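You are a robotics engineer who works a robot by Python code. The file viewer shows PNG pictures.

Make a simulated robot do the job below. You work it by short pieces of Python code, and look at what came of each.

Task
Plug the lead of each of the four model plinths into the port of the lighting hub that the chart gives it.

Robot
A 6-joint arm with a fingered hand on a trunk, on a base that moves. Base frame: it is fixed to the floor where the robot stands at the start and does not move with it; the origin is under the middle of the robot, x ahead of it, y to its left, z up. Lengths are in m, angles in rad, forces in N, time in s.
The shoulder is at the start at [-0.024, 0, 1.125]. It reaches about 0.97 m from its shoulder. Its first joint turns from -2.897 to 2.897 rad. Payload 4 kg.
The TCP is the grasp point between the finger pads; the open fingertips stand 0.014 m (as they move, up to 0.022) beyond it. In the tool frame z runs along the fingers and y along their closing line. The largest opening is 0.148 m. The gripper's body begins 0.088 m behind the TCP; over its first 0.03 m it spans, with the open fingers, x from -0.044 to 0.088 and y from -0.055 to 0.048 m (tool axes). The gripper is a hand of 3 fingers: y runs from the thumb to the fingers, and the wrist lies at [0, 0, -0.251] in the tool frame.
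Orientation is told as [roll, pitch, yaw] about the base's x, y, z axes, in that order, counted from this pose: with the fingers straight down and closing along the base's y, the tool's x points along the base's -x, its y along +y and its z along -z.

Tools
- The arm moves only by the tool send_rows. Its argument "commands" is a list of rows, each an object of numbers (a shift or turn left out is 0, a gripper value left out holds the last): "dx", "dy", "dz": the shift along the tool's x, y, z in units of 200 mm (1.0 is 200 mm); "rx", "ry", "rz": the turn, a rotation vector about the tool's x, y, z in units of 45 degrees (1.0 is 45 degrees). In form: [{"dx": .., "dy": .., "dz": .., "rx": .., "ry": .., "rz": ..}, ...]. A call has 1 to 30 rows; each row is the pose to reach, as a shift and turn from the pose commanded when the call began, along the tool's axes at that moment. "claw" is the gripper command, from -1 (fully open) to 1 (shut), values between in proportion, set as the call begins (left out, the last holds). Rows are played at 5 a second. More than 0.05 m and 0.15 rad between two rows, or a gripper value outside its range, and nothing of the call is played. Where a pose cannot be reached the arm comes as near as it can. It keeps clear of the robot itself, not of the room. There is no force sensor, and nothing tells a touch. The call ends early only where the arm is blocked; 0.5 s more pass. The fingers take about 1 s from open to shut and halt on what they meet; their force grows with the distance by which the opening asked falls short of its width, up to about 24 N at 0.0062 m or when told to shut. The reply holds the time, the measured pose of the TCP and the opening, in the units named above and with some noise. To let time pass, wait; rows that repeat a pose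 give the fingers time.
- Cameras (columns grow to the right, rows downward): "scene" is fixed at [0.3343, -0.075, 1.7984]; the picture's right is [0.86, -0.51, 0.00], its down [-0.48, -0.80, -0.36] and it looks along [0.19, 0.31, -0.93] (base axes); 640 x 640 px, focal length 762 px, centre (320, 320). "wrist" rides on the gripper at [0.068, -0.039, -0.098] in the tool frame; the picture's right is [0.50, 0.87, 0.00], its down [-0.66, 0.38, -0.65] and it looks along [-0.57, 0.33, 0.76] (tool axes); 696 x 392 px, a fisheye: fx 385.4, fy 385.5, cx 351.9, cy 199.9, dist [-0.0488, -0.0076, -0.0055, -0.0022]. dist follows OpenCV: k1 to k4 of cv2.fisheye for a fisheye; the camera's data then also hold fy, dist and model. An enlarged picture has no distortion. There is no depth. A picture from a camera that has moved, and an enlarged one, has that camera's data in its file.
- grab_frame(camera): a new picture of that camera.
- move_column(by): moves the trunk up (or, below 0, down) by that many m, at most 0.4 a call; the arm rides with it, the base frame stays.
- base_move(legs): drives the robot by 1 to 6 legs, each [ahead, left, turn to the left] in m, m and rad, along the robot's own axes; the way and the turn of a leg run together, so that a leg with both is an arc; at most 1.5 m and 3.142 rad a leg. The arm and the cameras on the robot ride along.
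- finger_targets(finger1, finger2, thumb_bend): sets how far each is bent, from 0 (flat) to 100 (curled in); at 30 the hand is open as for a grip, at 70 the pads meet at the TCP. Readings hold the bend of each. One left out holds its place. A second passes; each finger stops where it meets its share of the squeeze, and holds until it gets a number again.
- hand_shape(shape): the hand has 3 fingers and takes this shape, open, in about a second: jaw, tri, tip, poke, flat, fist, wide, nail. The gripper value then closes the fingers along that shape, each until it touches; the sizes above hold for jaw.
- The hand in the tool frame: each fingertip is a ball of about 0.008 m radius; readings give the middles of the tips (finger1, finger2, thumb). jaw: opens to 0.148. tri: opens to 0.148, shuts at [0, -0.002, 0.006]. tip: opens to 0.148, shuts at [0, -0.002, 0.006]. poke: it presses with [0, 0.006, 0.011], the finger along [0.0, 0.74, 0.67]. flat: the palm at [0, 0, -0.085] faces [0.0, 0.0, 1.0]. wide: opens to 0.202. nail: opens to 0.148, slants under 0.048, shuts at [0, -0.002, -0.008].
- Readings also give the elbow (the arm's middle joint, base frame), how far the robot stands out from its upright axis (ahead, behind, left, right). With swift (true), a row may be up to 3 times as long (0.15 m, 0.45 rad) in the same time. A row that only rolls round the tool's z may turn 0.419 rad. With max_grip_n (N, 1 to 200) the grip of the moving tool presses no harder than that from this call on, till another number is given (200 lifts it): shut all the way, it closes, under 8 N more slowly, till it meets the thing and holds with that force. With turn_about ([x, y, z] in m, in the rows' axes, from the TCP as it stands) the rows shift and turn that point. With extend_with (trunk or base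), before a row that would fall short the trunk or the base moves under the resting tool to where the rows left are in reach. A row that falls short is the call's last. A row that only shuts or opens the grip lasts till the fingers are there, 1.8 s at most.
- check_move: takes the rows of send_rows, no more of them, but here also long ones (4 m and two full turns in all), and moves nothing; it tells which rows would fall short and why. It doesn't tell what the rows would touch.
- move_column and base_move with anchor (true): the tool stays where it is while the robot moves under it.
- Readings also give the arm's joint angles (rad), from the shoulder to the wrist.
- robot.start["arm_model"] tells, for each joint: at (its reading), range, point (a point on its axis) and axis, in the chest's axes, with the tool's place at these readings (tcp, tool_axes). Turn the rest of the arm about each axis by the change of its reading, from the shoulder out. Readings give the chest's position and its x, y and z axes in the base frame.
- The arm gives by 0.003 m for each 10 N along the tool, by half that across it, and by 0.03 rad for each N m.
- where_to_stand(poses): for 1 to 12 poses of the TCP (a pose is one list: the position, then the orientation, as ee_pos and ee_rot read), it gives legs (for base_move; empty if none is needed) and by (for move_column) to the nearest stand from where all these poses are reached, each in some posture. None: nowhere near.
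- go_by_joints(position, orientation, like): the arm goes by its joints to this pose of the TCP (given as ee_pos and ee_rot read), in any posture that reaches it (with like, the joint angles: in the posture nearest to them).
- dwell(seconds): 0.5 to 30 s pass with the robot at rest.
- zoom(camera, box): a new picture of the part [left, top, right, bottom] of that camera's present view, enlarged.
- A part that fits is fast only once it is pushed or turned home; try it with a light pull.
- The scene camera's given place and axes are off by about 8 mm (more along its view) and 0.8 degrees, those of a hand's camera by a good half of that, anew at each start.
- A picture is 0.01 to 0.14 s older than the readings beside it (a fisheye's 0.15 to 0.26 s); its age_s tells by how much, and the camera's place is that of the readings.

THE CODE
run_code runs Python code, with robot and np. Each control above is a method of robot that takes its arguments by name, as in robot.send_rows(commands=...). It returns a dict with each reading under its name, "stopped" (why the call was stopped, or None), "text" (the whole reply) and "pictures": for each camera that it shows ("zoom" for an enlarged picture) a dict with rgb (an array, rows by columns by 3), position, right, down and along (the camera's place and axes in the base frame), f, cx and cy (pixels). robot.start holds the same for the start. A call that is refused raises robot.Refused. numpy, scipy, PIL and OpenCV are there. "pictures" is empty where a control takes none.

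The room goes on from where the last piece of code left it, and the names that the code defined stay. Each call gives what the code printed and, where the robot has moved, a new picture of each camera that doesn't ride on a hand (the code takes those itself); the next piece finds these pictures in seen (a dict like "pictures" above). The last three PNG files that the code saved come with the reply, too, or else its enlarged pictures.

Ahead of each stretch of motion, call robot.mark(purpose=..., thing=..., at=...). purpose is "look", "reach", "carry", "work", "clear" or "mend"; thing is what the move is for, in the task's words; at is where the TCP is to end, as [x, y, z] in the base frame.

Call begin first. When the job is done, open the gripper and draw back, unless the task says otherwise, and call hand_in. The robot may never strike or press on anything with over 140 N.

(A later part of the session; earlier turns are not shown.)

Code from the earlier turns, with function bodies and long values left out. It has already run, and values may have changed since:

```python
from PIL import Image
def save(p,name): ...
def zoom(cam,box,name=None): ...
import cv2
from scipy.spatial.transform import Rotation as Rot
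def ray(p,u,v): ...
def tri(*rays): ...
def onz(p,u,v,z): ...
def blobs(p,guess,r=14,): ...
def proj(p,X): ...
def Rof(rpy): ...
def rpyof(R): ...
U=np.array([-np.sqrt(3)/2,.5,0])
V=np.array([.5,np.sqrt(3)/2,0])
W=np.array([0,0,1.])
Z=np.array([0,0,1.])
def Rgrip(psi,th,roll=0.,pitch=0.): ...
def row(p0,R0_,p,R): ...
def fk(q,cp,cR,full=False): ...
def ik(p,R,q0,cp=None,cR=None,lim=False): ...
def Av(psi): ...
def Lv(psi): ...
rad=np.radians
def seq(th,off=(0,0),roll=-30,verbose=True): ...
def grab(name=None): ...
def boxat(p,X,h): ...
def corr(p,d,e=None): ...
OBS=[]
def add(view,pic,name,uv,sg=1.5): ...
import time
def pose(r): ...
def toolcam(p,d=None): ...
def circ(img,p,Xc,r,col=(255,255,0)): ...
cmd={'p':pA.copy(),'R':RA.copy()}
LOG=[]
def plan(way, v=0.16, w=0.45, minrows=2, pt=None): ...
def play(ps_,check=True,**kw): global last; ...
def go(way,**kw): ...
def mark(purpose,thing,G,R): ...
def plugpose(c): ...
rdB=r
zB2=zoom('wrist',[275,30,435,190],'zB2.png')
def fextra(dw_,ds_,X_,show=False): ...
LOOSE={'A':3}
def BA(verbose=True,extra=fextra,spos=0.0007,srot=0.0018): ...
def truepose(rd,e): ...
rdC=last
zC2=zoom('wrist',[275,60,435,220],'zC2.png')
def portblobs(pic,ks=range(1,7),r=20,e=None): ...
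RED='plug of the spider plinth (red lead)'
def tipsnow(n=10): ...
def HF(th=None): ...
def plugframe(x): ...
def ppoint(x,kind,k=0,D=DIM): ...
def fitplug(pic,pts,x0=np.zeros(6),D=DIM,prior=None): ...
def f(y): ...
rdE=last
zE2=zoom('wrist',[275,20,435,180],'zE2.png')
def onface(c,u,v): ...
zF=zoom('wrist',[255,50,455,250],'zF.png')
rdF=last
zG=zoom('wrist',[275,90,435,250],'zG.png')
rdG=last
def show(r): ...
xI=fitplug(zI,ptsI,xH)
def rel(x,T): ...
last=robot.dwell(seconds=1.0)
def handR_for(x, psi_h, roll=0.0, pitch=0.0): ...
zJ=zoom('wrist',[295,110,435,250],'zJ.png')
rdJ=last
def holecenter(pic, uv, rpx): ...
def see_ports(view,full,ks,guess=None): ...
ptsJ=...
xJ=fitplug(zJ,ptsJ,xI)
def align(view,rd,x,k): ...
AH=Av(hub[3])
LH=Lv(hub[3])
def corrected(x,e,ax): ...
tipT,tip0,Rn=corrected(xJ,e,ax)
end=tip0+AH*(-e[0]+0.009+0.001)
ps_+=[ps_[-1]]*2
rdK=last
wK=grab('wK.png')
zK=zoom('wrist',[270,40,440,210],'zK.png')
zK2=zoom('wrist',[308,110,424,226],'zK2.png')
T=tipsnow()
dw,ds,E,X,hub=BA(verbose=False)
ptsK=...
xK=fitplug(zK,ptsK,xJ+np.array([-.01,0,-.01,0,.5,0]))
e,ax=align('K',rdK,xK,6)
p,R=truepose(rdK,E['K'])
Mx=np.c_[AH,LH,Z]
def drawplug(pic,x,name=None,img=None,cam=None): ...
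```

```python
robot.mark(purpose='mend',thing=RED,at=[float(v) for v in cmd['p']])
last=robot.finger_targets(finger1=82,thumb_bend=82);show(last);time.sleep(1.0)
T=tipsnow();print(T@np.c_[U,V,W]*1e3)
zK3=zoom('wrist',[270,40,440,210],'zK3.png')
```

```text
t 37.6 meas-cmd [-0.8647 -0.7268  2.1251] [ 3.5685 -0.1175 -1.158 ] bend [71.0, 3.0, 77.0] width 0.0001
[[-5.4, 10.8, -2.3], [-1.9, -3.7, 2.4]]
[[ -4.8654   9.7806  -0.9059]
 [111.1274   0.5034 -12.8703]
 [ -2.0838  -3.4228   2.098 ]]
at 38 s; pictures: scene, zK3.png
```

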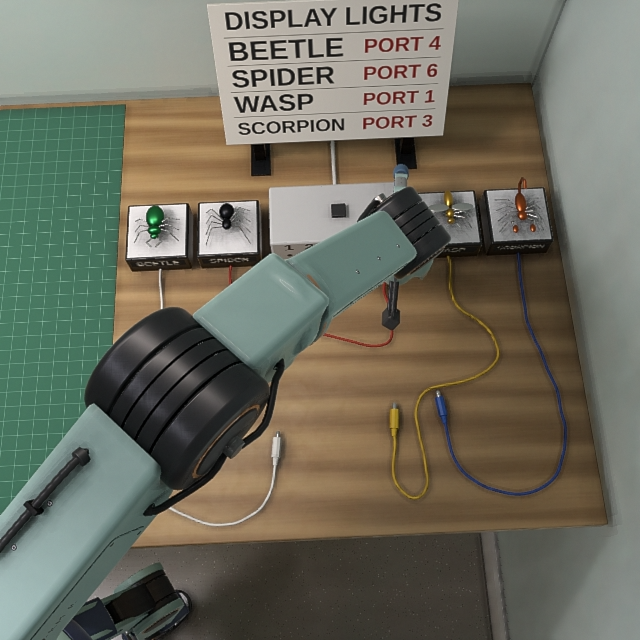

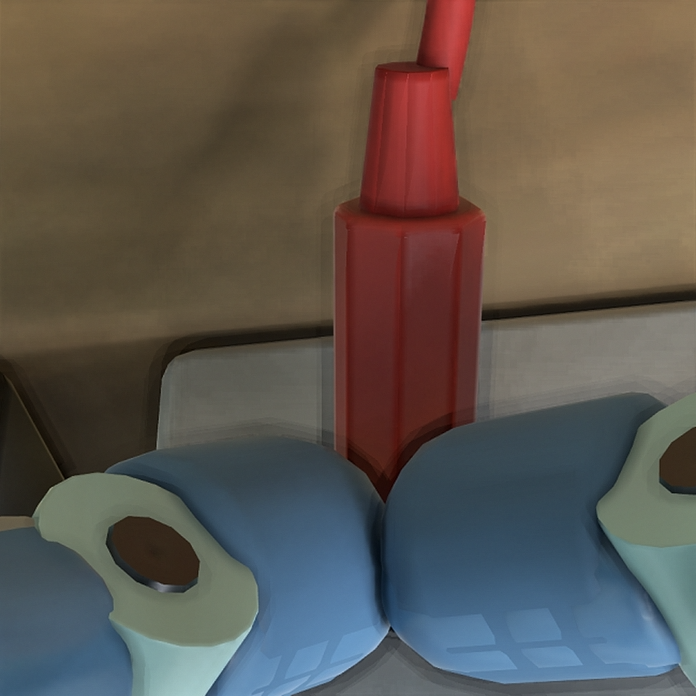

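```python
time.sleep(1.5)
wK4=grab('wK4.png');zK4=zoom('wrist',[280,30,450,200],'zK4.png')
T=tipsnow();print(T@np.c_[U,V,W]*1e3)
```

```text
[[ -4.8654   9.7806  -0.9059]
 [111.1274   0.5034 -12.8703]
 [ -2.0838  -3.4228   2.098 ]]
at 38 s; pictures: scene, wK4.png, zK4.png
```

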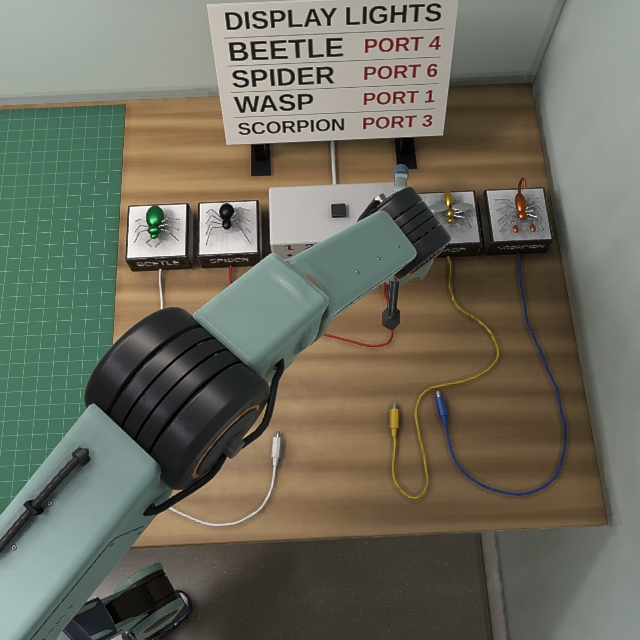

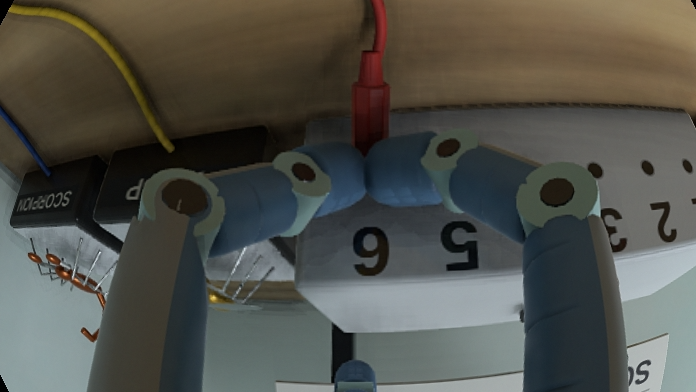

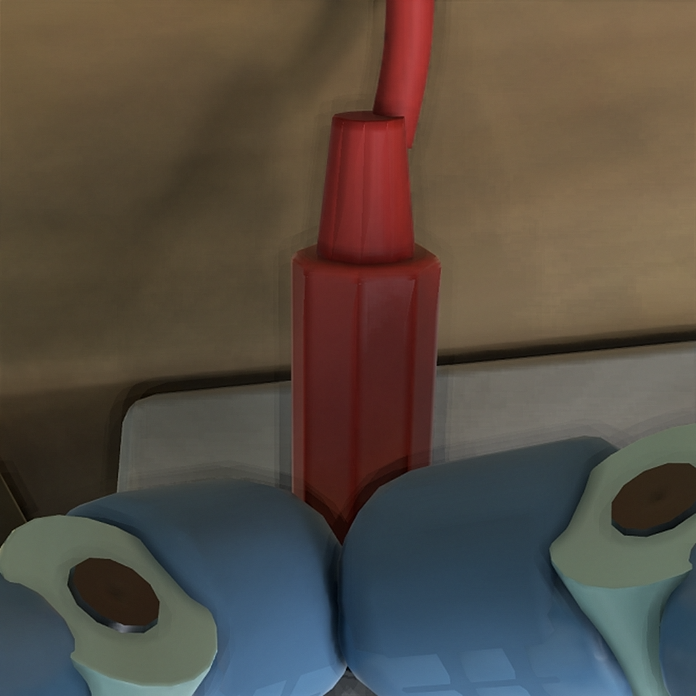

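```python
last=robot.finger_targets(finger1=62,thumb_bend=62);show(last);time.sleep(1.5)
T=tipsnow();print(T@np.c_[U,V,W]*1e3)
wL=grab('wL.png');zL=zoom('wrist',[280,30,450,200],'zL.png');rdL=last
```

```text
t 39.0 meas-cmd [0.3353 0.4732 1.4251] [ 5.336   0.5968 -0.5531] bend [66.0, 3.0, 63.0] width 0.0178
[[-8.8, 15.5, 0.6], [-9.8, -17.0, 4.9]]
[[ -9.3596  15.905    1.1395]
 [111.1274   0.5034 -12.8703]
 [ -9.5162 -16.4507   5.1712]]
at 39 s; pictures: scene, wL.png, zL.png
```

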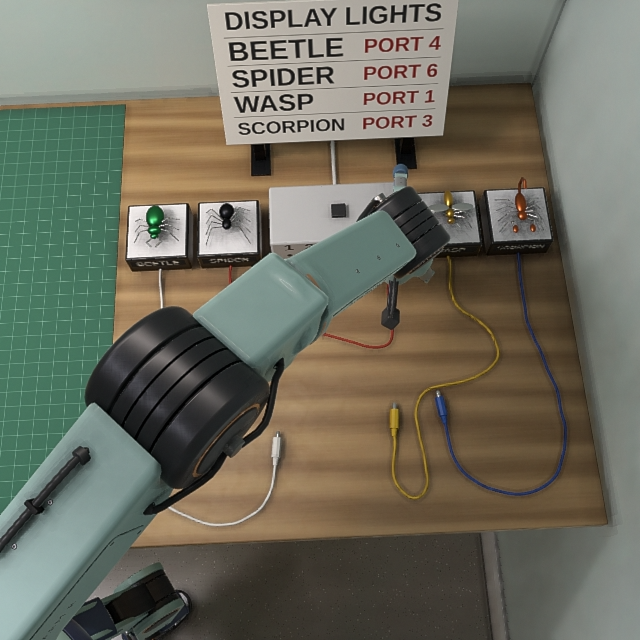

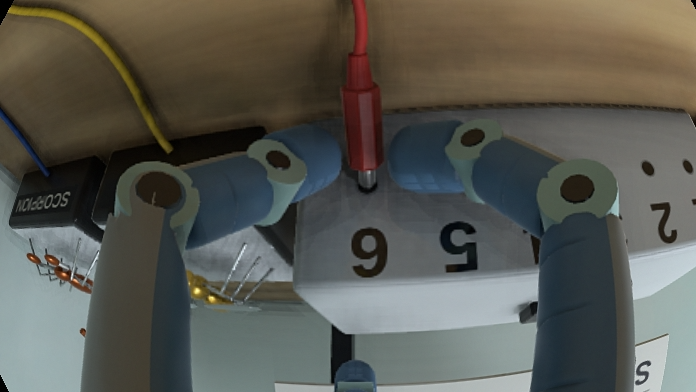

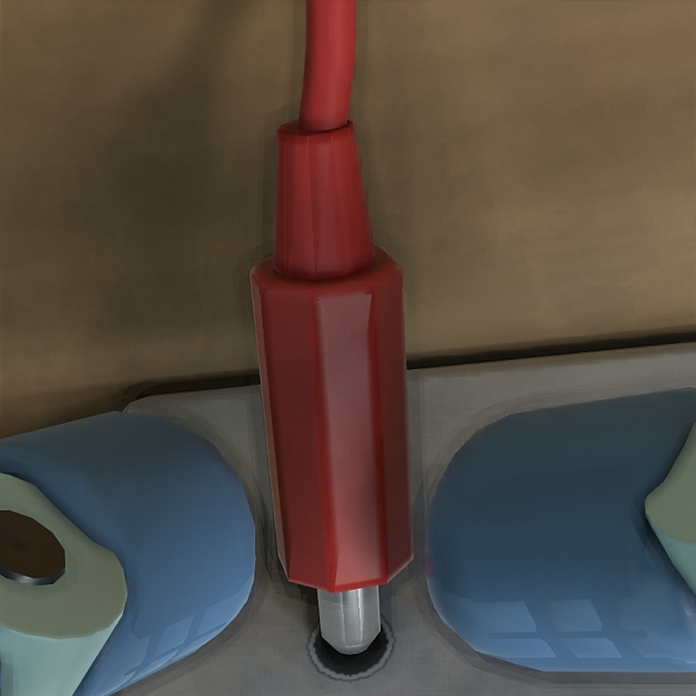

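```python
see_ports('L',wL,[2,1],[(648,168),(688,166)])
add('L',zL,'p6',(351,643),1.5)
LOOSE['L']=1.5
dw,ds,E,X,hub=BA(verbose=False);print(dw,hub,E['L']*1e3)
ptsL=[('b',0,(317,297)),('b',-1,(260,292)),('b',1,(371,292)),('b',-2,(250,272)),('b',2,(402,270)),('f',0,(335,591)),('f',-1,(288,580)),('f',1,(387,583)),('f',2,(413,558)),('t',0,(316,126)),('p',0,(350,624))]
xL=fitplug(zL,ptsL,xK)
rel(xL,T);e,ax=align('L',rdL,xL,6)
drawplug(zL,xL,'ov.png');
zL2=zoom('wrist',[308,110,424,226]);Image.fromarray(zL2['rgb'][250:560,200:510]).resize((930,930),Image.BICUBIC).save('ov2.png')
```

```text
2 [308.3 371.6] [308.  374.1] [5.56 9.07]
1 [572.2 359.3] [570.8 362.9] [5.35 9.64]
[-0.0016 -0.0007  0.008  -0.0042 -0.0054 -0.0022] [0.5213 0.3482 0.8345 1.0834 0.028 ] [ 0.5263  1.1896  0.0951  0.7977  0.1596 -0.9713]
pos mm [ -3.3674   1.9569 -21.7422] ypr deg [ 4.8839 28.3635 -7.4784] rms 1.43 sd [0.3934 0.0494 0.3139] [0.1682 0.5539 0.702 ]
tip in plug frame [12.  13.4  8. ] 15.7
tip in plug frame [  8.9 -18.9   5.4] 19.7
axis below pinch line mm 6.91
pin tip rel port (in,left,up) mm [ 1.6795 -1.1663  1.8566] axis yaw,pitch deg [-3.7311 26.8702]
at 39 s; pictures: ov.png, ov2.png
```

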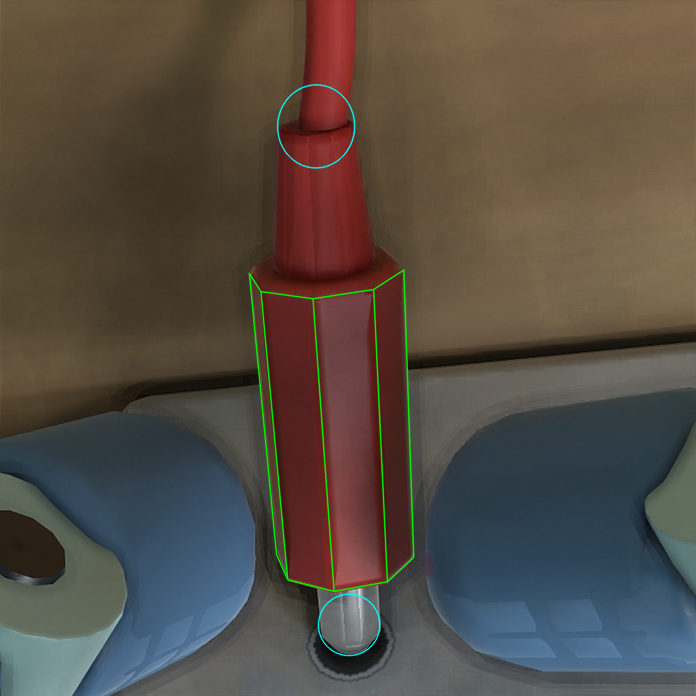

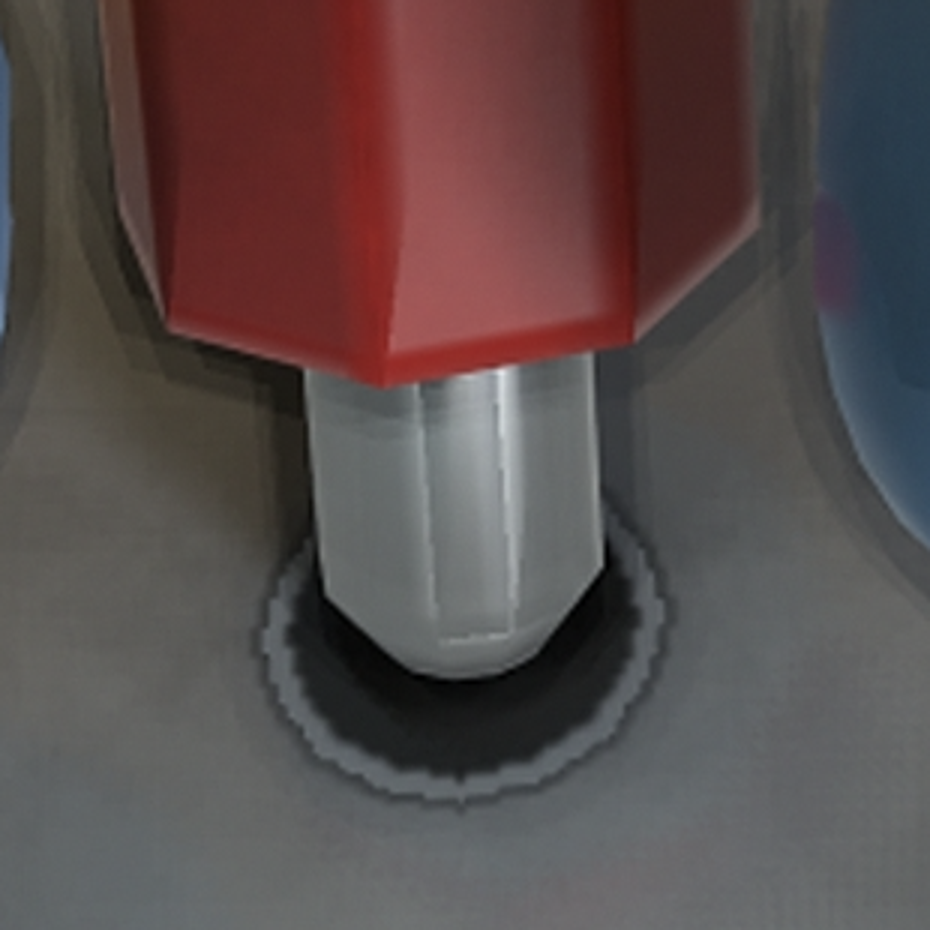

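```python
for o_ in OBS:
    if o_[0] in 'KL': print(o_[0],o_[2],proj(corr(o_[1],dw,E[o_[0]]),X[o_[2]])-o_[3])
xL=fitplug(zL,ptsL[:-1],xK);e,ax=align('L',rdL,xL,6)
p,R=truepose(rdL,E['L']);o,Rp=plugframe(xL);Gw=p+R@o;aw=R@Rp[:,0]
AH=Av(hub[3]);LH=Lv(hub[3]);Mx=np.c_[AH,LH,Z]
print('G rel port',(Gw-X['p6'])@Mx*1e3,'axis',aw@Mx)
t=((X['p6']-Gw)@AH)/(aw@AH);print('axis meets face at',t*1e3,(Gw+aw*t-X['p6'])@Mx*1e3)
cpt=cmd['p']+cmd['R']@o;print('true-cmd at G',(Gw-cpt)@Mx*1e3)
PPs=-0.0070*U+0.0058*W
for th,ro,yw in [(22,0,0),(24,8,0),(24,12,0),(24,8,-3)]:
    Rn=Rgrip(hub[3]+rad(yw),rad(th),rad(ro))
    print(th,ro,yw,[ik(g-Rn@PPs,Rn,last['joint angles'])[0].round(2) for g in (Gw,X['p6']-AH*0.008)])
```

```text
K p2 [-0.0325  0.0871]
K p1 [-0.0105 -0.108 ]
K p6 [ 0.5582 -0.1533]
L p2 [-0.0662 -0.0552]
L p1 [-0.0022  0.1197]
L p6 [ 0.2305 -0.0483]
pos mm [ -3.3013   1.9364 -21.7762] ypr deg [ 4.8133 28.6238 -7.2033] rms 1.46 sd [0.4013 0.056  0.3161] [0.1988 0.647  0.7604]
pin tip rel port (in,left,up) mm [ 1.6862 -1.2208  1.9249] axis yaw,pitch deg [-3.8014 27.1304]
G rel port [-21.1358   0.2956  -9.7947] axis [ 0.888 -0.059  0.456]
axis meets face at 23.801174261040558 [ 0.     -1.1088  1.059 ]
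true-cmd at G [1.9886 0.0273 1.5234]
22 0 0 [array([-0.29,  0.99,  0.  ,  1.14, -2.75, -0.65,  1.  ]), array([-0.3 ,  1.  ,  0.  ,  1.09, -2.77, -0.69,  1.05])]
24 8 0 [array([-0.24,  1.05,  0.  ,  1.02, -2.63, -0.82,  0.95]), array([-0.26,  1.07,  0.  ,  0.96, -2.65, -0.86,  1.  ])]
24 12 0 [array([-0.23,  1.1 ,  0.  ,  0.92, -2.61, -0.93,  0.97]), array([-0.24,  1.12,  0.  ,  0.86, -2.63, -0.96,  1.01])]
24 8 -3 [array([-0.25,  1.04,  0.  ,  1.05, -2.62, -0.78,  0.99]), array([-0.26,  1.05,  0.  ,  0.99, -2.65, -0.81,  1.04])]
at 39 s; pictures: none, as the robot has not moved
```

```python
def tpose(pic,view):
    c=corr(pic,dw,E[view]);t=toolcam(pic)
    Rw=np.c_[c['right'],c['down'],c['along']];Rt=np.c_[t['right'],t['down'],t['along']]
    R=Rw@Rt.T;return c['position']-R@t['position'],R
def align(pic,view,x,k):
    p,R=tpose(pic,view);o,Rp=plugframe(x);A=Av(hub[3]);L=Lv(hub[3]);Mx=np.c_[A,L,Z]
    tip=p+R@(o+Rp[:,0]*0.0257);ax=(R@Rp[:,0])@Mx
    e=(tip-X['p%d'%k])@Mx;print(view,'pin tip rel port (in,left,up) mm',(e*1e3).round(2),'axis yaw,pitch deg',np.degrees([np.arctan2(ax[1],ax[0]),np.arcsin(ax[2])]).round(1),'axis at face',((e-ax*e[0]/ax[0])*1e3).round(2))
    return e,ax
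xJ=fitplug(zJ,ptsJ,xI);align(zJ,'J',xJ,6)
xK=fitplug(zK,ptsK[:-1],xK);align(zK,'K',xK,6)
e,ax=align(zL,'L',xL,6)
for v,pic,i in [('J',zJ,-2),('K',zK,-1),('L',zL,-1)]:
    p,R=tpose(pic,v);print(v,'true-cmd',(p-LOG[i][0])@Mx*1e3,Rot.from_matrix(R@LOG[i][1].T).as_rotvec()@Mx*1e3)
for pic,rd in [(zJ,rdJ),(zK,rdK),(zL,rdL),(zG,rdG),(zC2,rdC),(zB2,rdB),(zE2,rdE),(zF,rdF)]:
    p,R=pose(rd);print(R.T@(pic['position']-p),R.T@pic['along'],R.T@pic['right'])
```

```text
pos mm [  2.3704   3.1865 -10.2118] ypr deg [ 8.5196  1.6928 -2.5774] rms 1.8 sd [0.5353 0.0462 0.3334] [0.1561 0.3009 0.461 ]
J pin tip rel port (in,left,up) mm [-9.36  1.09 -0.9 ] axis yaw,pitch deg [1.5 1.5] axis at face [ 0.    1.33 -0.66]
pos mm [ -4.0403  -0.3537 -20.4634] ypr deg [ 9.1049 24.9822  1.1887] rms 1.57 sd [0.4433 0.088  0.3572] [0.3461 0.7587 0.9154]
K pin tip rel port (in,left,up) mm [ 0.12 -0.24  0.02] axis yaw,pitch deg [ 0.6 23.4] axis at face [ 0.   -0.24 -0.03]
L pin tip rel port (in,left,up) mm [-0.04 -0.11  0.46] axis yaw,pitch deg [-3.6 27.1] axis at face [ 0.   -0.12  0.48]
J true-cmd [ 1.4873  0.1786 -0.7122] [-2.3894 -1.5887  4.1847]
K true-cmd [ 0.6382  1.3775 -0.1701] [ 0.9769 -3.7452  0.775 ]
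L true-cmd [0.1745 1.067  0.1307] [-1.2871 -4.9411 -0.3034]
[ 0.0697 -0.0387 -0.0978] [-0.5643  0.3291  0.7571] [ 0.5022  0.8647 -0.0016]
[ 0.0682 -0.038  -0.0984] [-0.5662  0.3259  0.7571] [0.499  0.8666 0.    ]
[ 0.0717 -0.0391 -0.0974] [-0.5671  0.325   0.7567] [0.5001 0.8659 0.0029]
[ 0.0701 -0.0381 -0.0985] [-0.5657  0.326   0.7574] [ 0.4988  0.8667 -0.0003]
[ 0.0685 -0.0406 -0.0984] [-0.5655  0.329   0.7562] [ 0.5022  0.8647 -0.0005]
[ 0.0686 -0.038  -0.0976] [-0.5666  0.3269  0.7564] [ 0.4997  0.8662 -0.    ]
[ 0.0683 -0.0372 -0.0968] [-0.5649  0.3282  0.7571] [ 0.5016  0.8651 -0.0008]
[ 0.0692 -0.0393 -0.0982] [-0.5667  0.3268  0.7564] [0.5001 0.866  0.0004]
at 39 s; pictures: none, as the robot has not moved
```

```python
p,R=tpose(zL,'L');o,Rp=plugframe(xL);Gw=p+R@o
offw=p-cmd['p'];Roff=R@cmd['R'].T
Rn=Roff.T@Rgrip(hub[3]-rad(2),rad(24),rad(6))
PPs=-0.0070*U+0.0055*W
b0=cmd['p']+cmd['R']@PPs;tgt=Gw-offw
print('move',(tgt-b0)@Mx*1e3)
robot.mark(purpose='mend',thing=RED,at=[float(v) for v in tgt-Rn@PPs])
Rm=Rot.from_rotvec(Rot.from_matrix(Rn@cmd['R'].T).as_rotvec()*0.5).as_matrix()@cmd['R']
mid=b0+Mx@(((tgt-b0)@Mx)*np.array([0.7,1.0,0.15]))
ps_=plan([(mid,Rm),(tgt,Rn)],v=0.02,w=0.2,pt=PPs);ps_+=[ps_[-1]]*2
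play(ps_,max_grip_n=5);show(last);time.sleep(0.5)
T=tipsnow();print(T@np.c_[U,V,W]*1e3)
wM=grab('wM.png');zM=zoom('wrist',[280,75,450,245],'zM.png');rdM=last
```

```text
move [-9.1082  3.2675 -9.426 ]
rows 8 stopped None t 40.7 | meas-cmd mm [-0.5838 -0.3589  0.1266] mrad [0.6414 1.3117 0.8201]
  pinch [0.6313 0.2558 0.8351] q [-0.255, 1.026, 0.0, 1.084, -2.642, -0.744, 0.972] tips [[0.0191, 0.0121, 0.005], [-0.0963, 0.056, -0.0136], [-0.0006, -0.0217, 0.0064]] [62.0, 3.0, 63.0] chest [-0.0546, 0.0006, 1.1288]
t 40.7 meas-cmd [-0.5838 -0.3589  0.1266] [0.6414 1.3117 0.8201] bend [62.0, 3.0, 63.0] width 0.0239
[[-10.5, 20.0, 5.0], [-10.3, -19.1, 6.4]]
[[-11.0672  19.0525   5.1186]
 [111.1151   0.5146 -12.8913]
 [-11.0665 -18.9966   6.0862]]
at 41 s; pictures: scene, wM.png, zM.png
```

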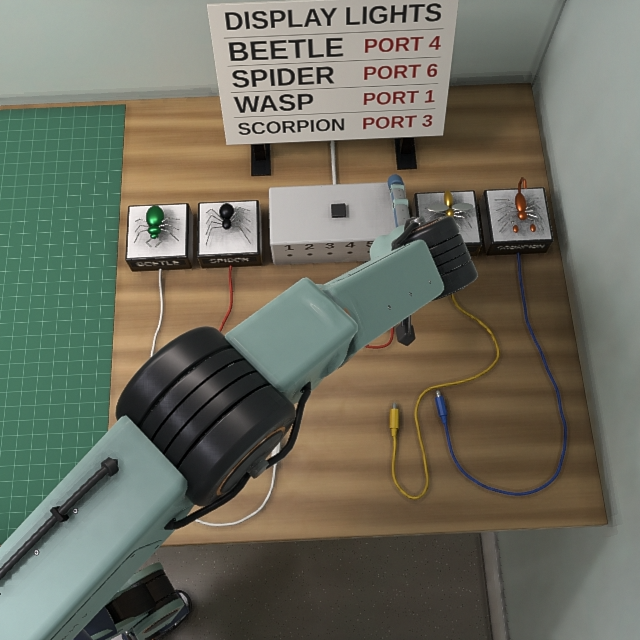

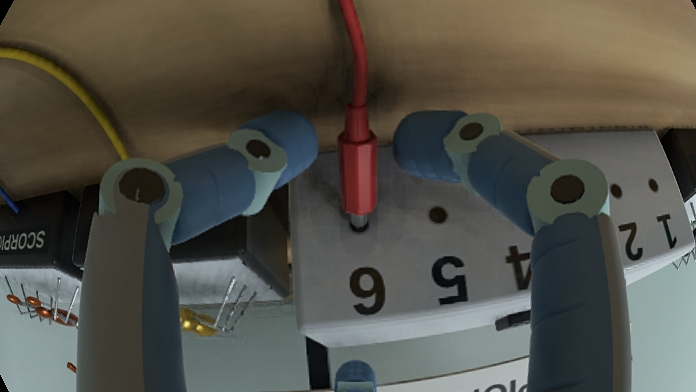

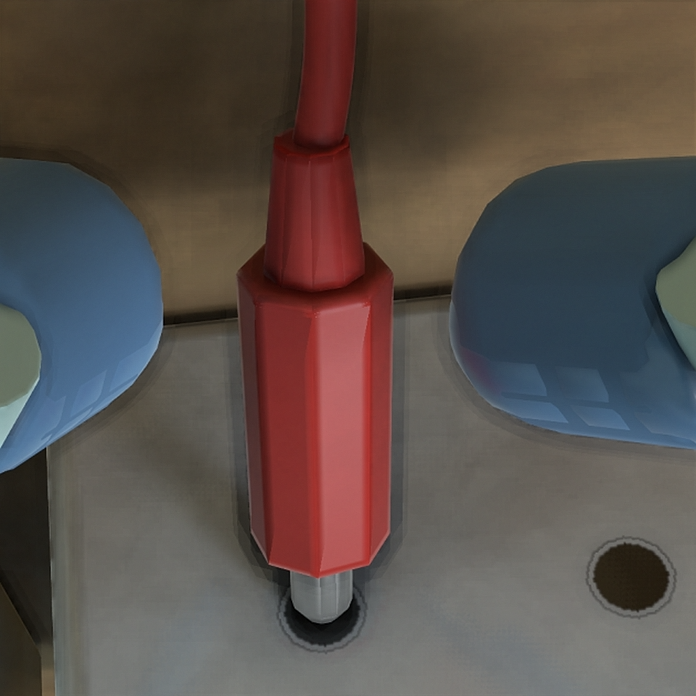

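```python
see_ports('M',wM,[5,2,1],[(438,215),(616,191),(654,185)])
add('M',zM,'p6',(322,613),1.5);LOOSE['M']=1.5
dw,ds,E,X,hub=BA(verbose=False);print(dw,hub,E['M']*1e3)
ptsM=[('b',0,(317,317)),('b',-1,(254,307)),('b',1,(371,306)),('b',-2,(237,276)),('b',2,(393,276)),('f',0,(317,577)),('f',-1,(270,563)),('f',1,(368,566)),('f',2,(390,532)),('f',-2,(250,528)),('t',0,(312,143))]
xM=fitplug(zM,ptsM,np.array([0,0,-.013,0,.45,0]));rel(xM,T);e,ax=align(zM,'M',xM,6)
rel(xM,np.array([PPs+V*0.0125,PPs,PPs-V*0.0125]))
drawplug(zM,xM,'ov.png');
```

```text
5 [327.8 342.2] [329.5 345.5] [6.31 7.2 ]
2 [275.6 354.8] [276.9 356.1] [5.66 8.19]
1 [351.1 358.3] [347.  360.4] [5.44 8.54]
[-0.0016 -0.0008  0.0081 -0.0046 -0.0055 -0.002 ] [0.5213 0.348  0.8346 1.0835 0.028 ] [ 0.1064  0.465  -0.5315  0.4729  1.5072 -1.5297]
pos mm [  6.1862   0.6192 -10.792 ] ypr deg [ 1.2931 24.1757 -1.591 ] rms 1.56 sd [0.5355 0.0443 0.3284] [0.1663 0.4847 0.5765]
tip in plug frame [-4.4 18.5 -0.8] 18.5
tip in plug frame [ -5.2 -19.5  -1.4] 19.6
axis below pinch line mm -1.08
M pin tip rel port (in,left,up) mm [ 0.35 -0.03 -0.17] axis yaw,pitch deg [-3.5 25.8] axis at face [ 0.   -0.01 -0.34]
tip in plug frame [-0.5 11.9 -1.3] 11.9
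tip in plug frame [ -1.  -13.1  -1. ] 13.2
axis below pinch line mm -1.15
at 41 s; pictures: ov.png
```

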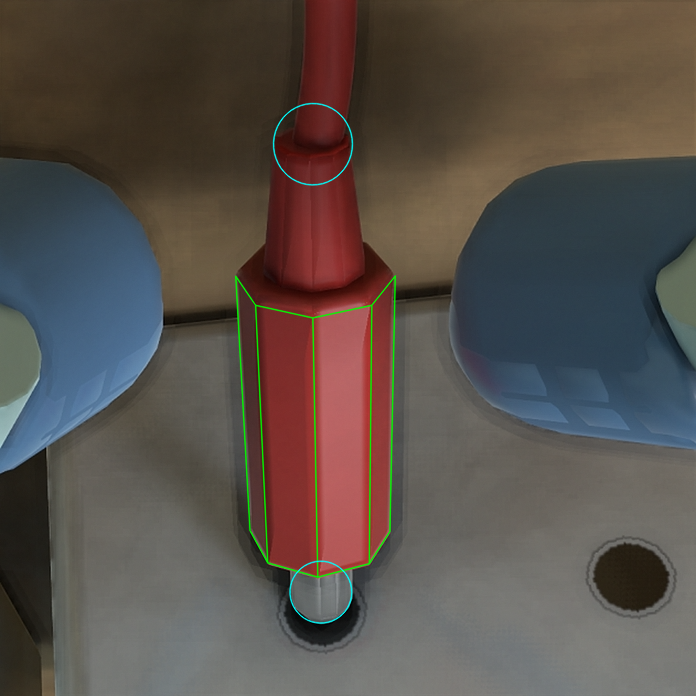

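```python
last=robot.finger_targets(finger1=69,thumb_bend=69);show(last);time.sleep(1.0)
T=tipsnow();print(T@np.c_[U,V,W]*1e3)
zN=zoom('wrist',[280,75,450,245],'zN.png');rdN=last
```

```text
t 42.0 meas-cmd [-0.5838 -0.2589  0.1266] [0.6414 1.3117 0.8201] bend [65.0, 3.0, 66.0] width 0.0134
[[-7.7, 13.8, 5.6], [-7.7, -14.3, 5.2]]
[[ -8.1967  13.9865   6.1212]
 [111.1151   0.5146 -12.8913]
 [ -8.0844 -13.7999   6.1318]]
at 42 s; pictures: scene, zN.png
```

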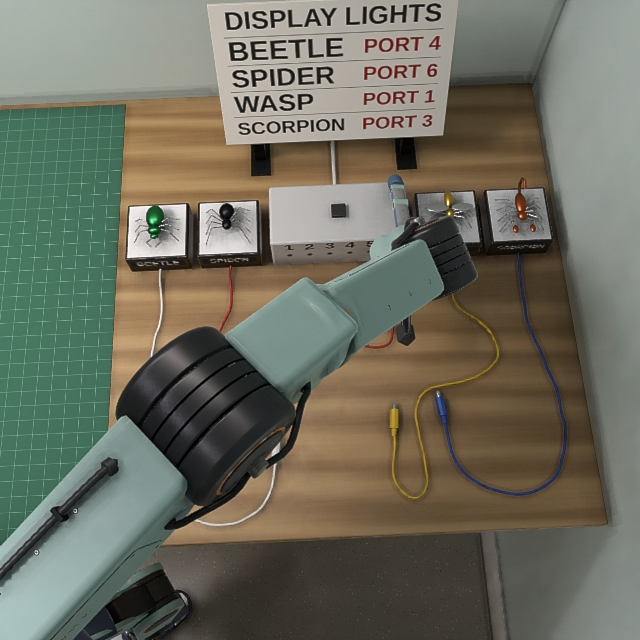

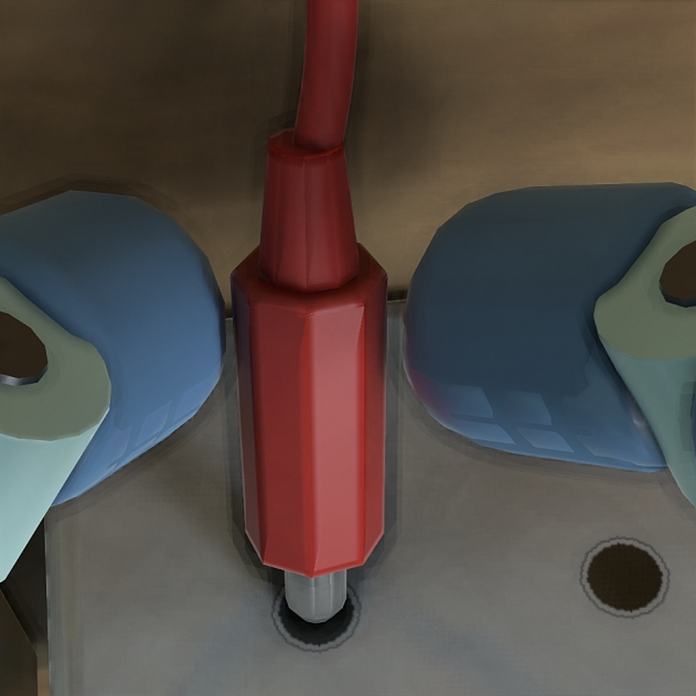

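```python
last=robot.dwell(seconds=1.0);show(last);time.sleep(0.5)
T=tipsnow();print(T@np.c_[U,V,W]*1e3)
zN=zoom('wrist',[280,75,450,245],'zN.png');rdN=last
```

```text
t 43.1 meas-cmd [-0.4838 -0.6589  0.1266] [0.6414 1.3117 0.8201] bend [65.0, 3.0, 69.0] width 0.0095
[[-8.4, 13.6, 7.0], [-5.9, -10.2, 6.8]]
[[ -8.1983  14.0038   7.111 ]
 [111.1151   0.5146 -12.8913]
 [ -6.1228 -10.3443   7.0648]]
at 43 s; pictures: scene, zN.png
```

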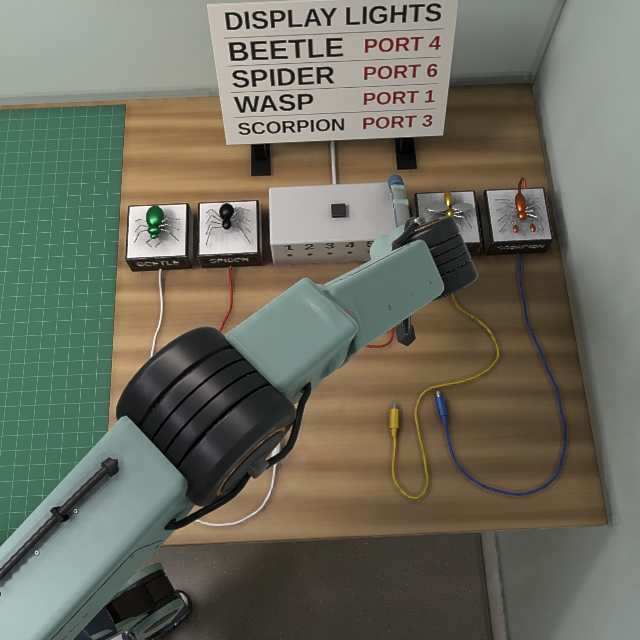

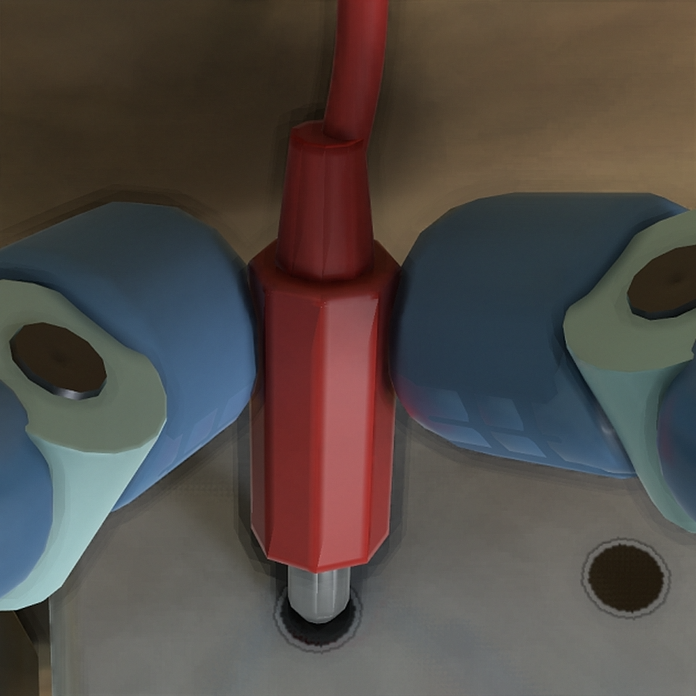

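```python
ptsN=[('b',0,(324,308)),('b',-1,(264,295)),('b',1,(380,298)),('f',0,(318,572)),('f',-1,(269,559)),('f',1,(368,562)),('f',2,(391,532)),('f',-2,(252,523)),('t',0,(326,138))]
xN=fitplug(zN,ptsN,xM);rel(xN,T)
cM=dict(zN);cM.update({k:zM[k] for k in ('position','right','down','along')})
e,ax=align(cM,'M',xN,6)
AH=Av(hub[3]);LH=Lv(hub[3]);Mx=np.c_[AH,LH,Z]
p,R=tpose(zM,'M');mid=(T[0]+T[2])/2;b=(p+R@mid-X['p6'])@Mx;print('pinch rel port',b*1e3)
pl=(R@(T[0]-T[2]))@Mx;print('pinch line',pl*1e3,np.degrees(np.arctan2(-pl[0],pl[1])))
```

```text
pos mm [  6.9353   1.161  -11.7683] ypr deg [-0.3168 25.9755 -3.421 ] rms 1.18 sd [0.6326 0.0562 0.3833] [0.1752 0.5661 0.6915]
tip in plug frame [-2.4 12.8 -1.4] 12.9
tip in plug frame [ -0.2 -11.5  -1.6] 11.6
axis below pinch line mm -1.5
M pin tip rel port (in,left,up) mm [ 0.76 -0.14 -0.42] axis yaw,pitch deg [-5.3 27.4] axis at face [ 0.   -0.07 -0.82]
pinch rel port [-22.3695   2.8623 -14.0965]
pinch line [-1.0875 24.3542  1.683 ] 2.556645706568068
at 43 s; pictures: none, as the robot has not moved
```

```python
b0=cmd['p']+cmd['R']@mid;a0=np.arctan2(-b[2],-b[0]);a1=np.arctan2(0.0013,0.026);r0=np.hypot(b[0],b[2]);r1=r0-0.0015
ps_=[]
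for t in [0.06,0.2,0.38,0.56,0.74,0.9,1.0]:
    a=a0+(a1-a0)*t;r_=r0+(r1-r0)*min(1,t*1.5)
    q=np.array([-r_*np.cos(a),b[1]*(1-t),-r_*np.sin(a)])
    Rn=Rot.from_rotvec(Z*rad(-2)*t).as_matrix()@cmd['R']
    ps_.append((b0+Mx@(q-b)-Rn@mid,Rn))
ps_+=[ps_[-1]]*2
robot.mark(purpose='work',thing=RED+' into port 6',at=[float(v) for v in ps_[-1][0]])
play(ps_);show(last);time.sleep(0.5)
T=tipsnow();print(T@np.c_[U,V,W]*1e3)
wO=grab('wO.png');zO=zoom('wrist',[280,75,450,245],'zO.png');rdO=last
```

```text
rows 9 stopped None t 44.9 | meas-cmd mm [ 0.3158 -0.9238 -0.1244] mrad [-1.0586  0.5073  0.1405]
  pinch [0.6333 0.2517 0.8477] q [-0.253, 0.997, 0.0, 1.101, -2.653, -0.74, 1.016] tips [[0.0158, 0.0078, 0.0074], [-0.0963, 0.056, -0.0136], [-0.0002, -0.0095, 0.006]] [64.0, 3.0, 69.0] chest [-0.0545, 0.0006, 1.1288]
t 44.9 meas-cmd [ 0.3158 -0.9238 -0.1244] [-1.0586  0.5073  0.1405] bend [64.0, 3.0, 69.0] width 0.0085
[[-9.8, 14.7, 7.4], [-4.6, -8.3, 6.0]]
[[ -9.191   14.4263   8.2079]
 [111.1219   0.5197 -12.8317]
 [ -5.0997  -8.5976   6.2352]]
at 45 s; pictures: scene, wO.png, zO.png
```

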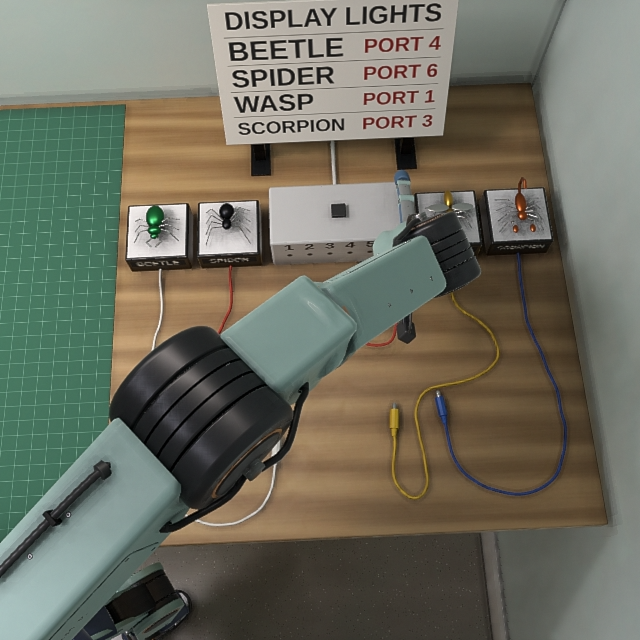

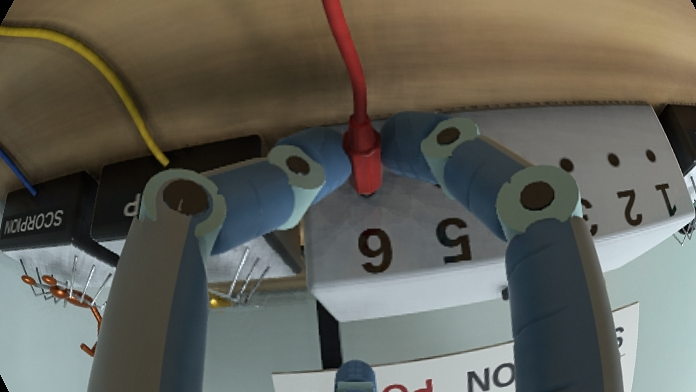

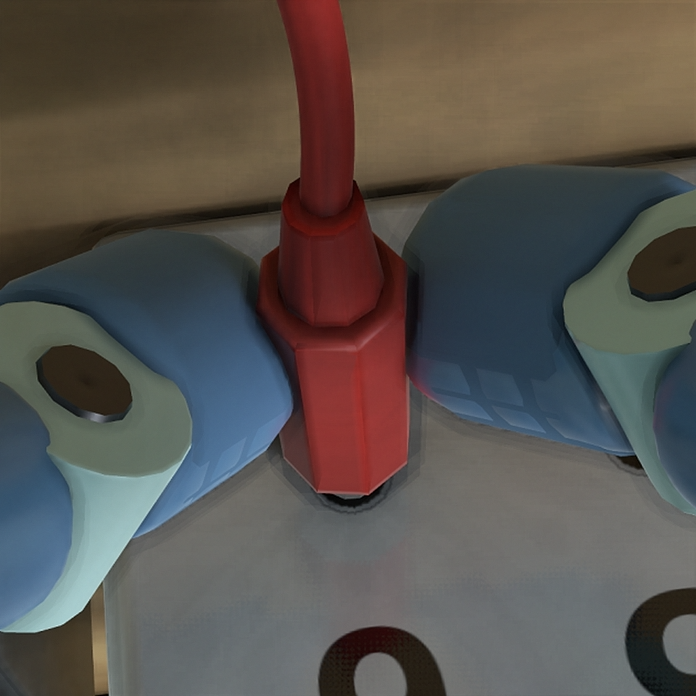

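```python
see_ports('O',wO,[3,2,1],[(567,164),(614,160),(651,156)])
LOOSE['O']=1.5
dw,ds,E,X,hub=BA(verbose=False);print(dw,hub,E['O']*1e3)
ptsO=[('b',0,(359,352)),('b',-1,(296,349)),('b',1,(405,311)),('b',-2,(259,311)),('b',2,(405,259)),('f',0,(367,495)),('f',-1,(317,491)),('f',1,(407,462)),('f',-2,(281,456)),('t',0,(322,206))]
xO=fitplug(zO,ptsO,np.array([.006,.003,-.012,0,0,.3]));rel(xO,T);e,ax=align(zO,'O',xO,6)
img=drawplug(zO,xO);c=corr(zO,dw,E['O'])
def drawport(img,c,k,rr=0.0042):
    pts=np.array([proj(c,X['p%d'%k]+rr*(LH*np.cos(t)+Z*np.sin(t))) for t in np.linspace(0,2*np.pi,40)])
    cv2.polylines(img,[np.round((pts-.5)*16).astype(np.int32)],True,(255,255,0),1,cv2.LINE_AA,4)
drawport(img,c,6);Image.fromarray(img).save('ov.png')
p,R=tpose(zO,'O');mid=(T[0]+T[2])/2;b=(p+R@mid-X['p6'])@Mx;print('pinch rel port',b*1e3)
pl=(R@(T[0]-T[2]))@Mx;print('pinch line',pl*1e3,np.degrees(np.arctan2(-pl[0],pl[1])))
```

```text
3 [289.3 371. ] [288.4 377.7] [5.65 7.84]
2 [267.4 377.9] [265.8 379.2] [5.57 8.16]
1 [320.5 379.4] [319.3 380.2] [5.38 8.53]
[-0.0016 -0.0008  0.0081 -0.0047 -0.0053 -0.0022] [0.5212 0.348  0.8347 1.0838 0.028 ] [ 0.5651 -0.0548 -0.29   -0.6685 -0.9356 -0.2209]
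pos mm [  7.5834   2.2269 -14.252 ] ypr deg [ 3.9307 -2.8627 19.0085] rms 1.72 sd [0.7248 0.0526 0.4607] [0.1754 0.3235 0.5251]
tip in plug frame [-1.7 12.4 -1.3] 12.4
tip in plug frame [ -0.4 -10.8   2.1] 11.0
axis below pinch line mm 0.51
O pin tip rel port (in,left,up) mm [ 2.35 -0.2  -0.73] axis yaw,pitch deg [ 0.1 -0.7] axis at face [ 0.  -0.2 -0.7]
pinch rel port [-24.4032   0.4532   0.0929]
pinch line [-1.3702 23.4052 -1.0251] 3.350463044576114
at 45 s; pictures: ov.png
```

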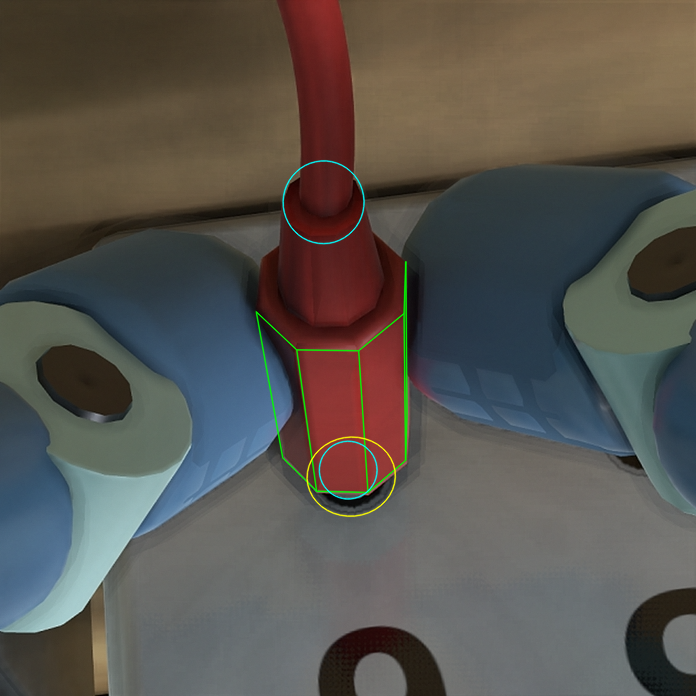

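```python
AH=Av(hub[3]);LH=Lv(hub[3]);Mx=np.c_[AH,LH,Z]
robot.mark(purpose='work',thing=RED+' into port 6',at=[float(v) for v in cmd['p']+AH*0.004])
ps_=[(cmd['p']+AH*d,cmd['R'].copy()) for d in (0.001,0.0022,0.0033,0.004,0.004,0.004)]
play(ps_);show(last);time.sleep(0.5)
T=tipsnow();print(T@np.c_[U,V,W]*1e3)
wP=grab();zP=zoom('wrist',[280,75,450,245],'zP.png');rdP=last
```

```text
rows 6 stopped None t 46.2 | meas-cmd mm [-0.1561 -1.2587  0.6756] mrad [-2.3405  1.0282  0.8483]
  pinch [0.6347 0.2549 0.8485] q [-0.258, 1.0, 0.0, 1.091, -2.66, -0.745, 1.026] tips [[0.0162, 0.0069, 0.0081], [-0.0963, 0.056, -0.0136], [-0.0002, -0.0095, 0.006]] [64.0, 3.0, 69.0] chest [-0.0546, 0.0003, 1.1288]
t 46.2 meas-cmd [-0.1561 -1.2587  0.6756] [-2.3405  1.0282  0.8483] bend [64.0, 3.0, 69.0] width 0.0085
[[-10.6, 14.1, 8.1], [-4.6, -8.3, 6.0]]
[[-10.4408  14.0903   8.1691]
 [111.0581   0.562  -12.8548]
 [ -5.0715  -8.6291   6.1341]]
at 46 s; pictures: scene, zP.png
```

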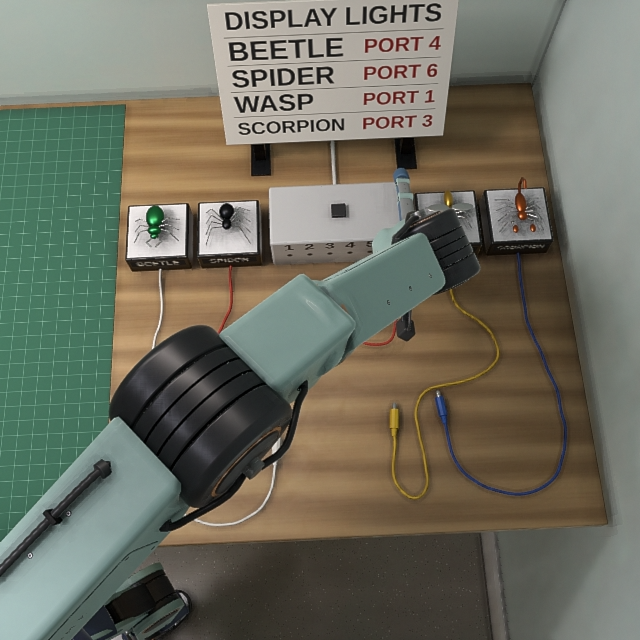

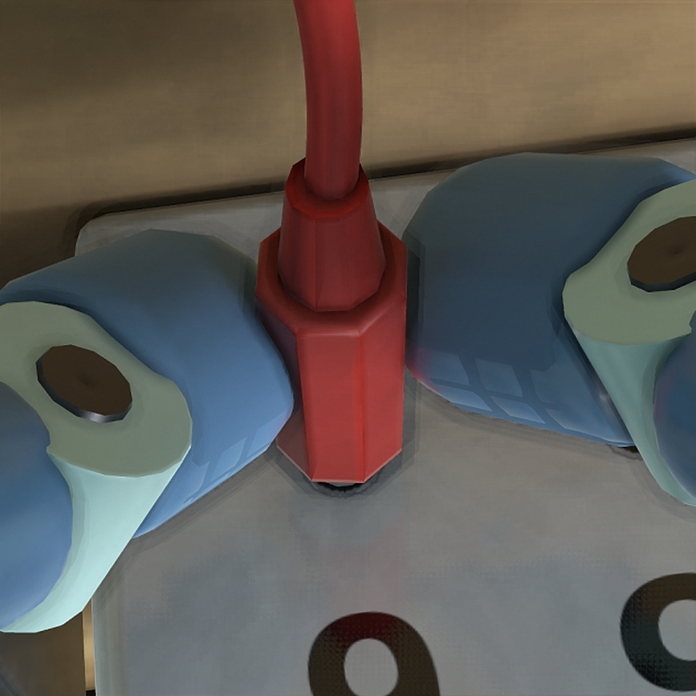

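```python
see_ports('P',wP,[3,2,1],[(569,161),(617,157),(654,153)])
LOOSE['P']=1.5
dw,ds,E,X,hub=BA(verbose=False);print(hub,E['P']*1e3)
ptsP=[('b',0,(360,338)),('b',-1,(299,336)),('b',1,(404,298)),('b',-2,(258,299)),('b',2,(405,245)),('f',0,(362,484)),('f',-1,(311,481)),('f',1,(402,450)),('f',-2,(276,446)),('t',0,(327,187))]
xP=fitplug(zP,ptsP,xO);rel(xP,T);e,ax=align(zP,'P',xP,6)
def depth_fit(pic,view,pts,k,x0):
    # same fit, with the plug's axis held to pass through the port's centre
    p,R=tpose(pic,view);tc=toolcam(pic)
    def at(x):
        o,Rp=plugframe(x);tip=(p+R@(o+Rp[:,0]*0.0257)-X['p%d'%k])@Mx;a=(R@Rp[:,0])@Mx;return tip,a
    def pr(x):
        tip,a=at(x);return (tip-a*tip[0]/a[0])[1:]/0.0001
    x=fitplug(pic,pts,x0,prior=pr);tip,a=at(x);print('  constrained depth mm',round(tip[0]*1e3,2),'yaw,pitch',np.degrees([np.arctan2(a[1],a[0]),np.arcsin(a[2])]).round(1));return x
depth_fit(zO,'O',ptsO,6,xO);xP=depth_fit(zP,'P',ptsP,6,xP)
for v,pic in (('O',zO),('P',zP)): p,R=tpose(pic,v);print((p-X['p6'])@Mx*1e3)
img=drawplug(zP,xP);drawport(img,corr(zP,dw,E['P']),6);Image.fromarray(img).save('ov.png')
```

```text
3 [287.9 373. ] [279.9 375.7] [5.65 7.81]
2 [265.2 380.6] [254.3 379.9] [5.51 8.13]
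1 [336.1 380.5] [325.6 380.5] [5.32 8.48]
[0.5213 0.348  0.8346 1.0835 0.028 ] [-0.6181  0.1555  0.2481  0.2329  0.1426  0.5896]
pos mm [  6.5003   2.0292 -14.75  ] ypr deg [ 2.5937 -2.8459 20.2779] rms 1.21 sd [0.7094 0.0517 0.4594] [0.1743 0.3247 0.5227]
tip in plug frame [-2.1 12.2 -1.3] 12.2
tip in plug frame [  0.9 -10.7   2.8] 11.1
axis below pinch line mm 0.88
P pin tip rel port (in,left,up) mm [ 3.96 -0.16 -0.79] axis yaw,pitch deg [-1.2 -1. ] axis at face [ 0.   -0.08 -0.72]
pos mm [  6.4103   2.223  -13.5034] ypr deg [ 4.0193 -3.1921 18.8057] rms 1.79 sd [0.3665 0.0446 0.2223] [0.1509 0.2699 0.4944]
  constrained depth mm 1.13 yaw,pitch [ 0.2 -1. ]
pos mm [  5.3065   2.0044 -13.966 ] ypr deg [ 2.6555 -3.1914 20.1703] rms 1.33 sd [0.35   0.0439 0.2161] [0.1518 0.2668 0.4928]
  constrained depth mm 2.74 yaw,pitch [-1.1 -1.3]
[-21.0589  -3.6733   9.2392]
[-18.3272  -2.9694   9.8119]
at 46 s; pictures: ov.png
```

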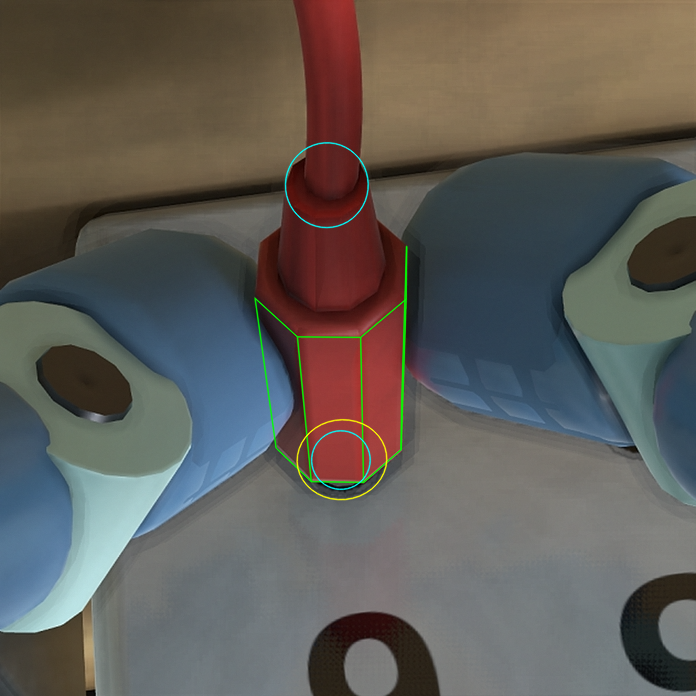

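```python
play([(cmd['p'].copy(),cmd['R'].copy())],check=False,max_grip_n=20)
last=robot.finger_targets(finger1=70,thumb_bend=69);show(last);time.sleep(1.0)
T=tipsnow();print(T@np.c_[U,V,W]*1e3)
wQ=grab();zQ=zoom('wrist',[280,75,450,245],'zQ.png');rdQ=last
```

```text
rows 1 stopped None t 46.9 | meas-cmd mm [ 0.0439 -0.9587  0.7756] mrad [-2.3395  1.0306 -1.1517]
  pinch [0.6349 0.2552 0.8486] q [-0.258, 1.0, 0.0, 1.089, -2.66, -0.745, 1.026] tips [[0.0162, 0.0069, 0.0081], [-0.0963, 0.056, -0.0136], [-0.0003, -0.011, 0.0069]] [64.0, 3.0, 69.0] chest [-0.0546, 0.0004, 1.1288]
t 47.8 meas-cmd [-0.8561 -1.2587 -0.7244] [-2.3395  1.0306 -1.1517] bend [65.0, 3.0, 69.0] width 0.0077
[[-7.6, 13.9, 9.1], [-5.3, -7.7, 5.7]]
[[ -6.9418  14.3921   9.1919]
 [111.0581   0.562  -12.8548]
 [ -5.0715  -8.6291   6.1341]]
at 48 s; pictures: scene, zQ.png
```

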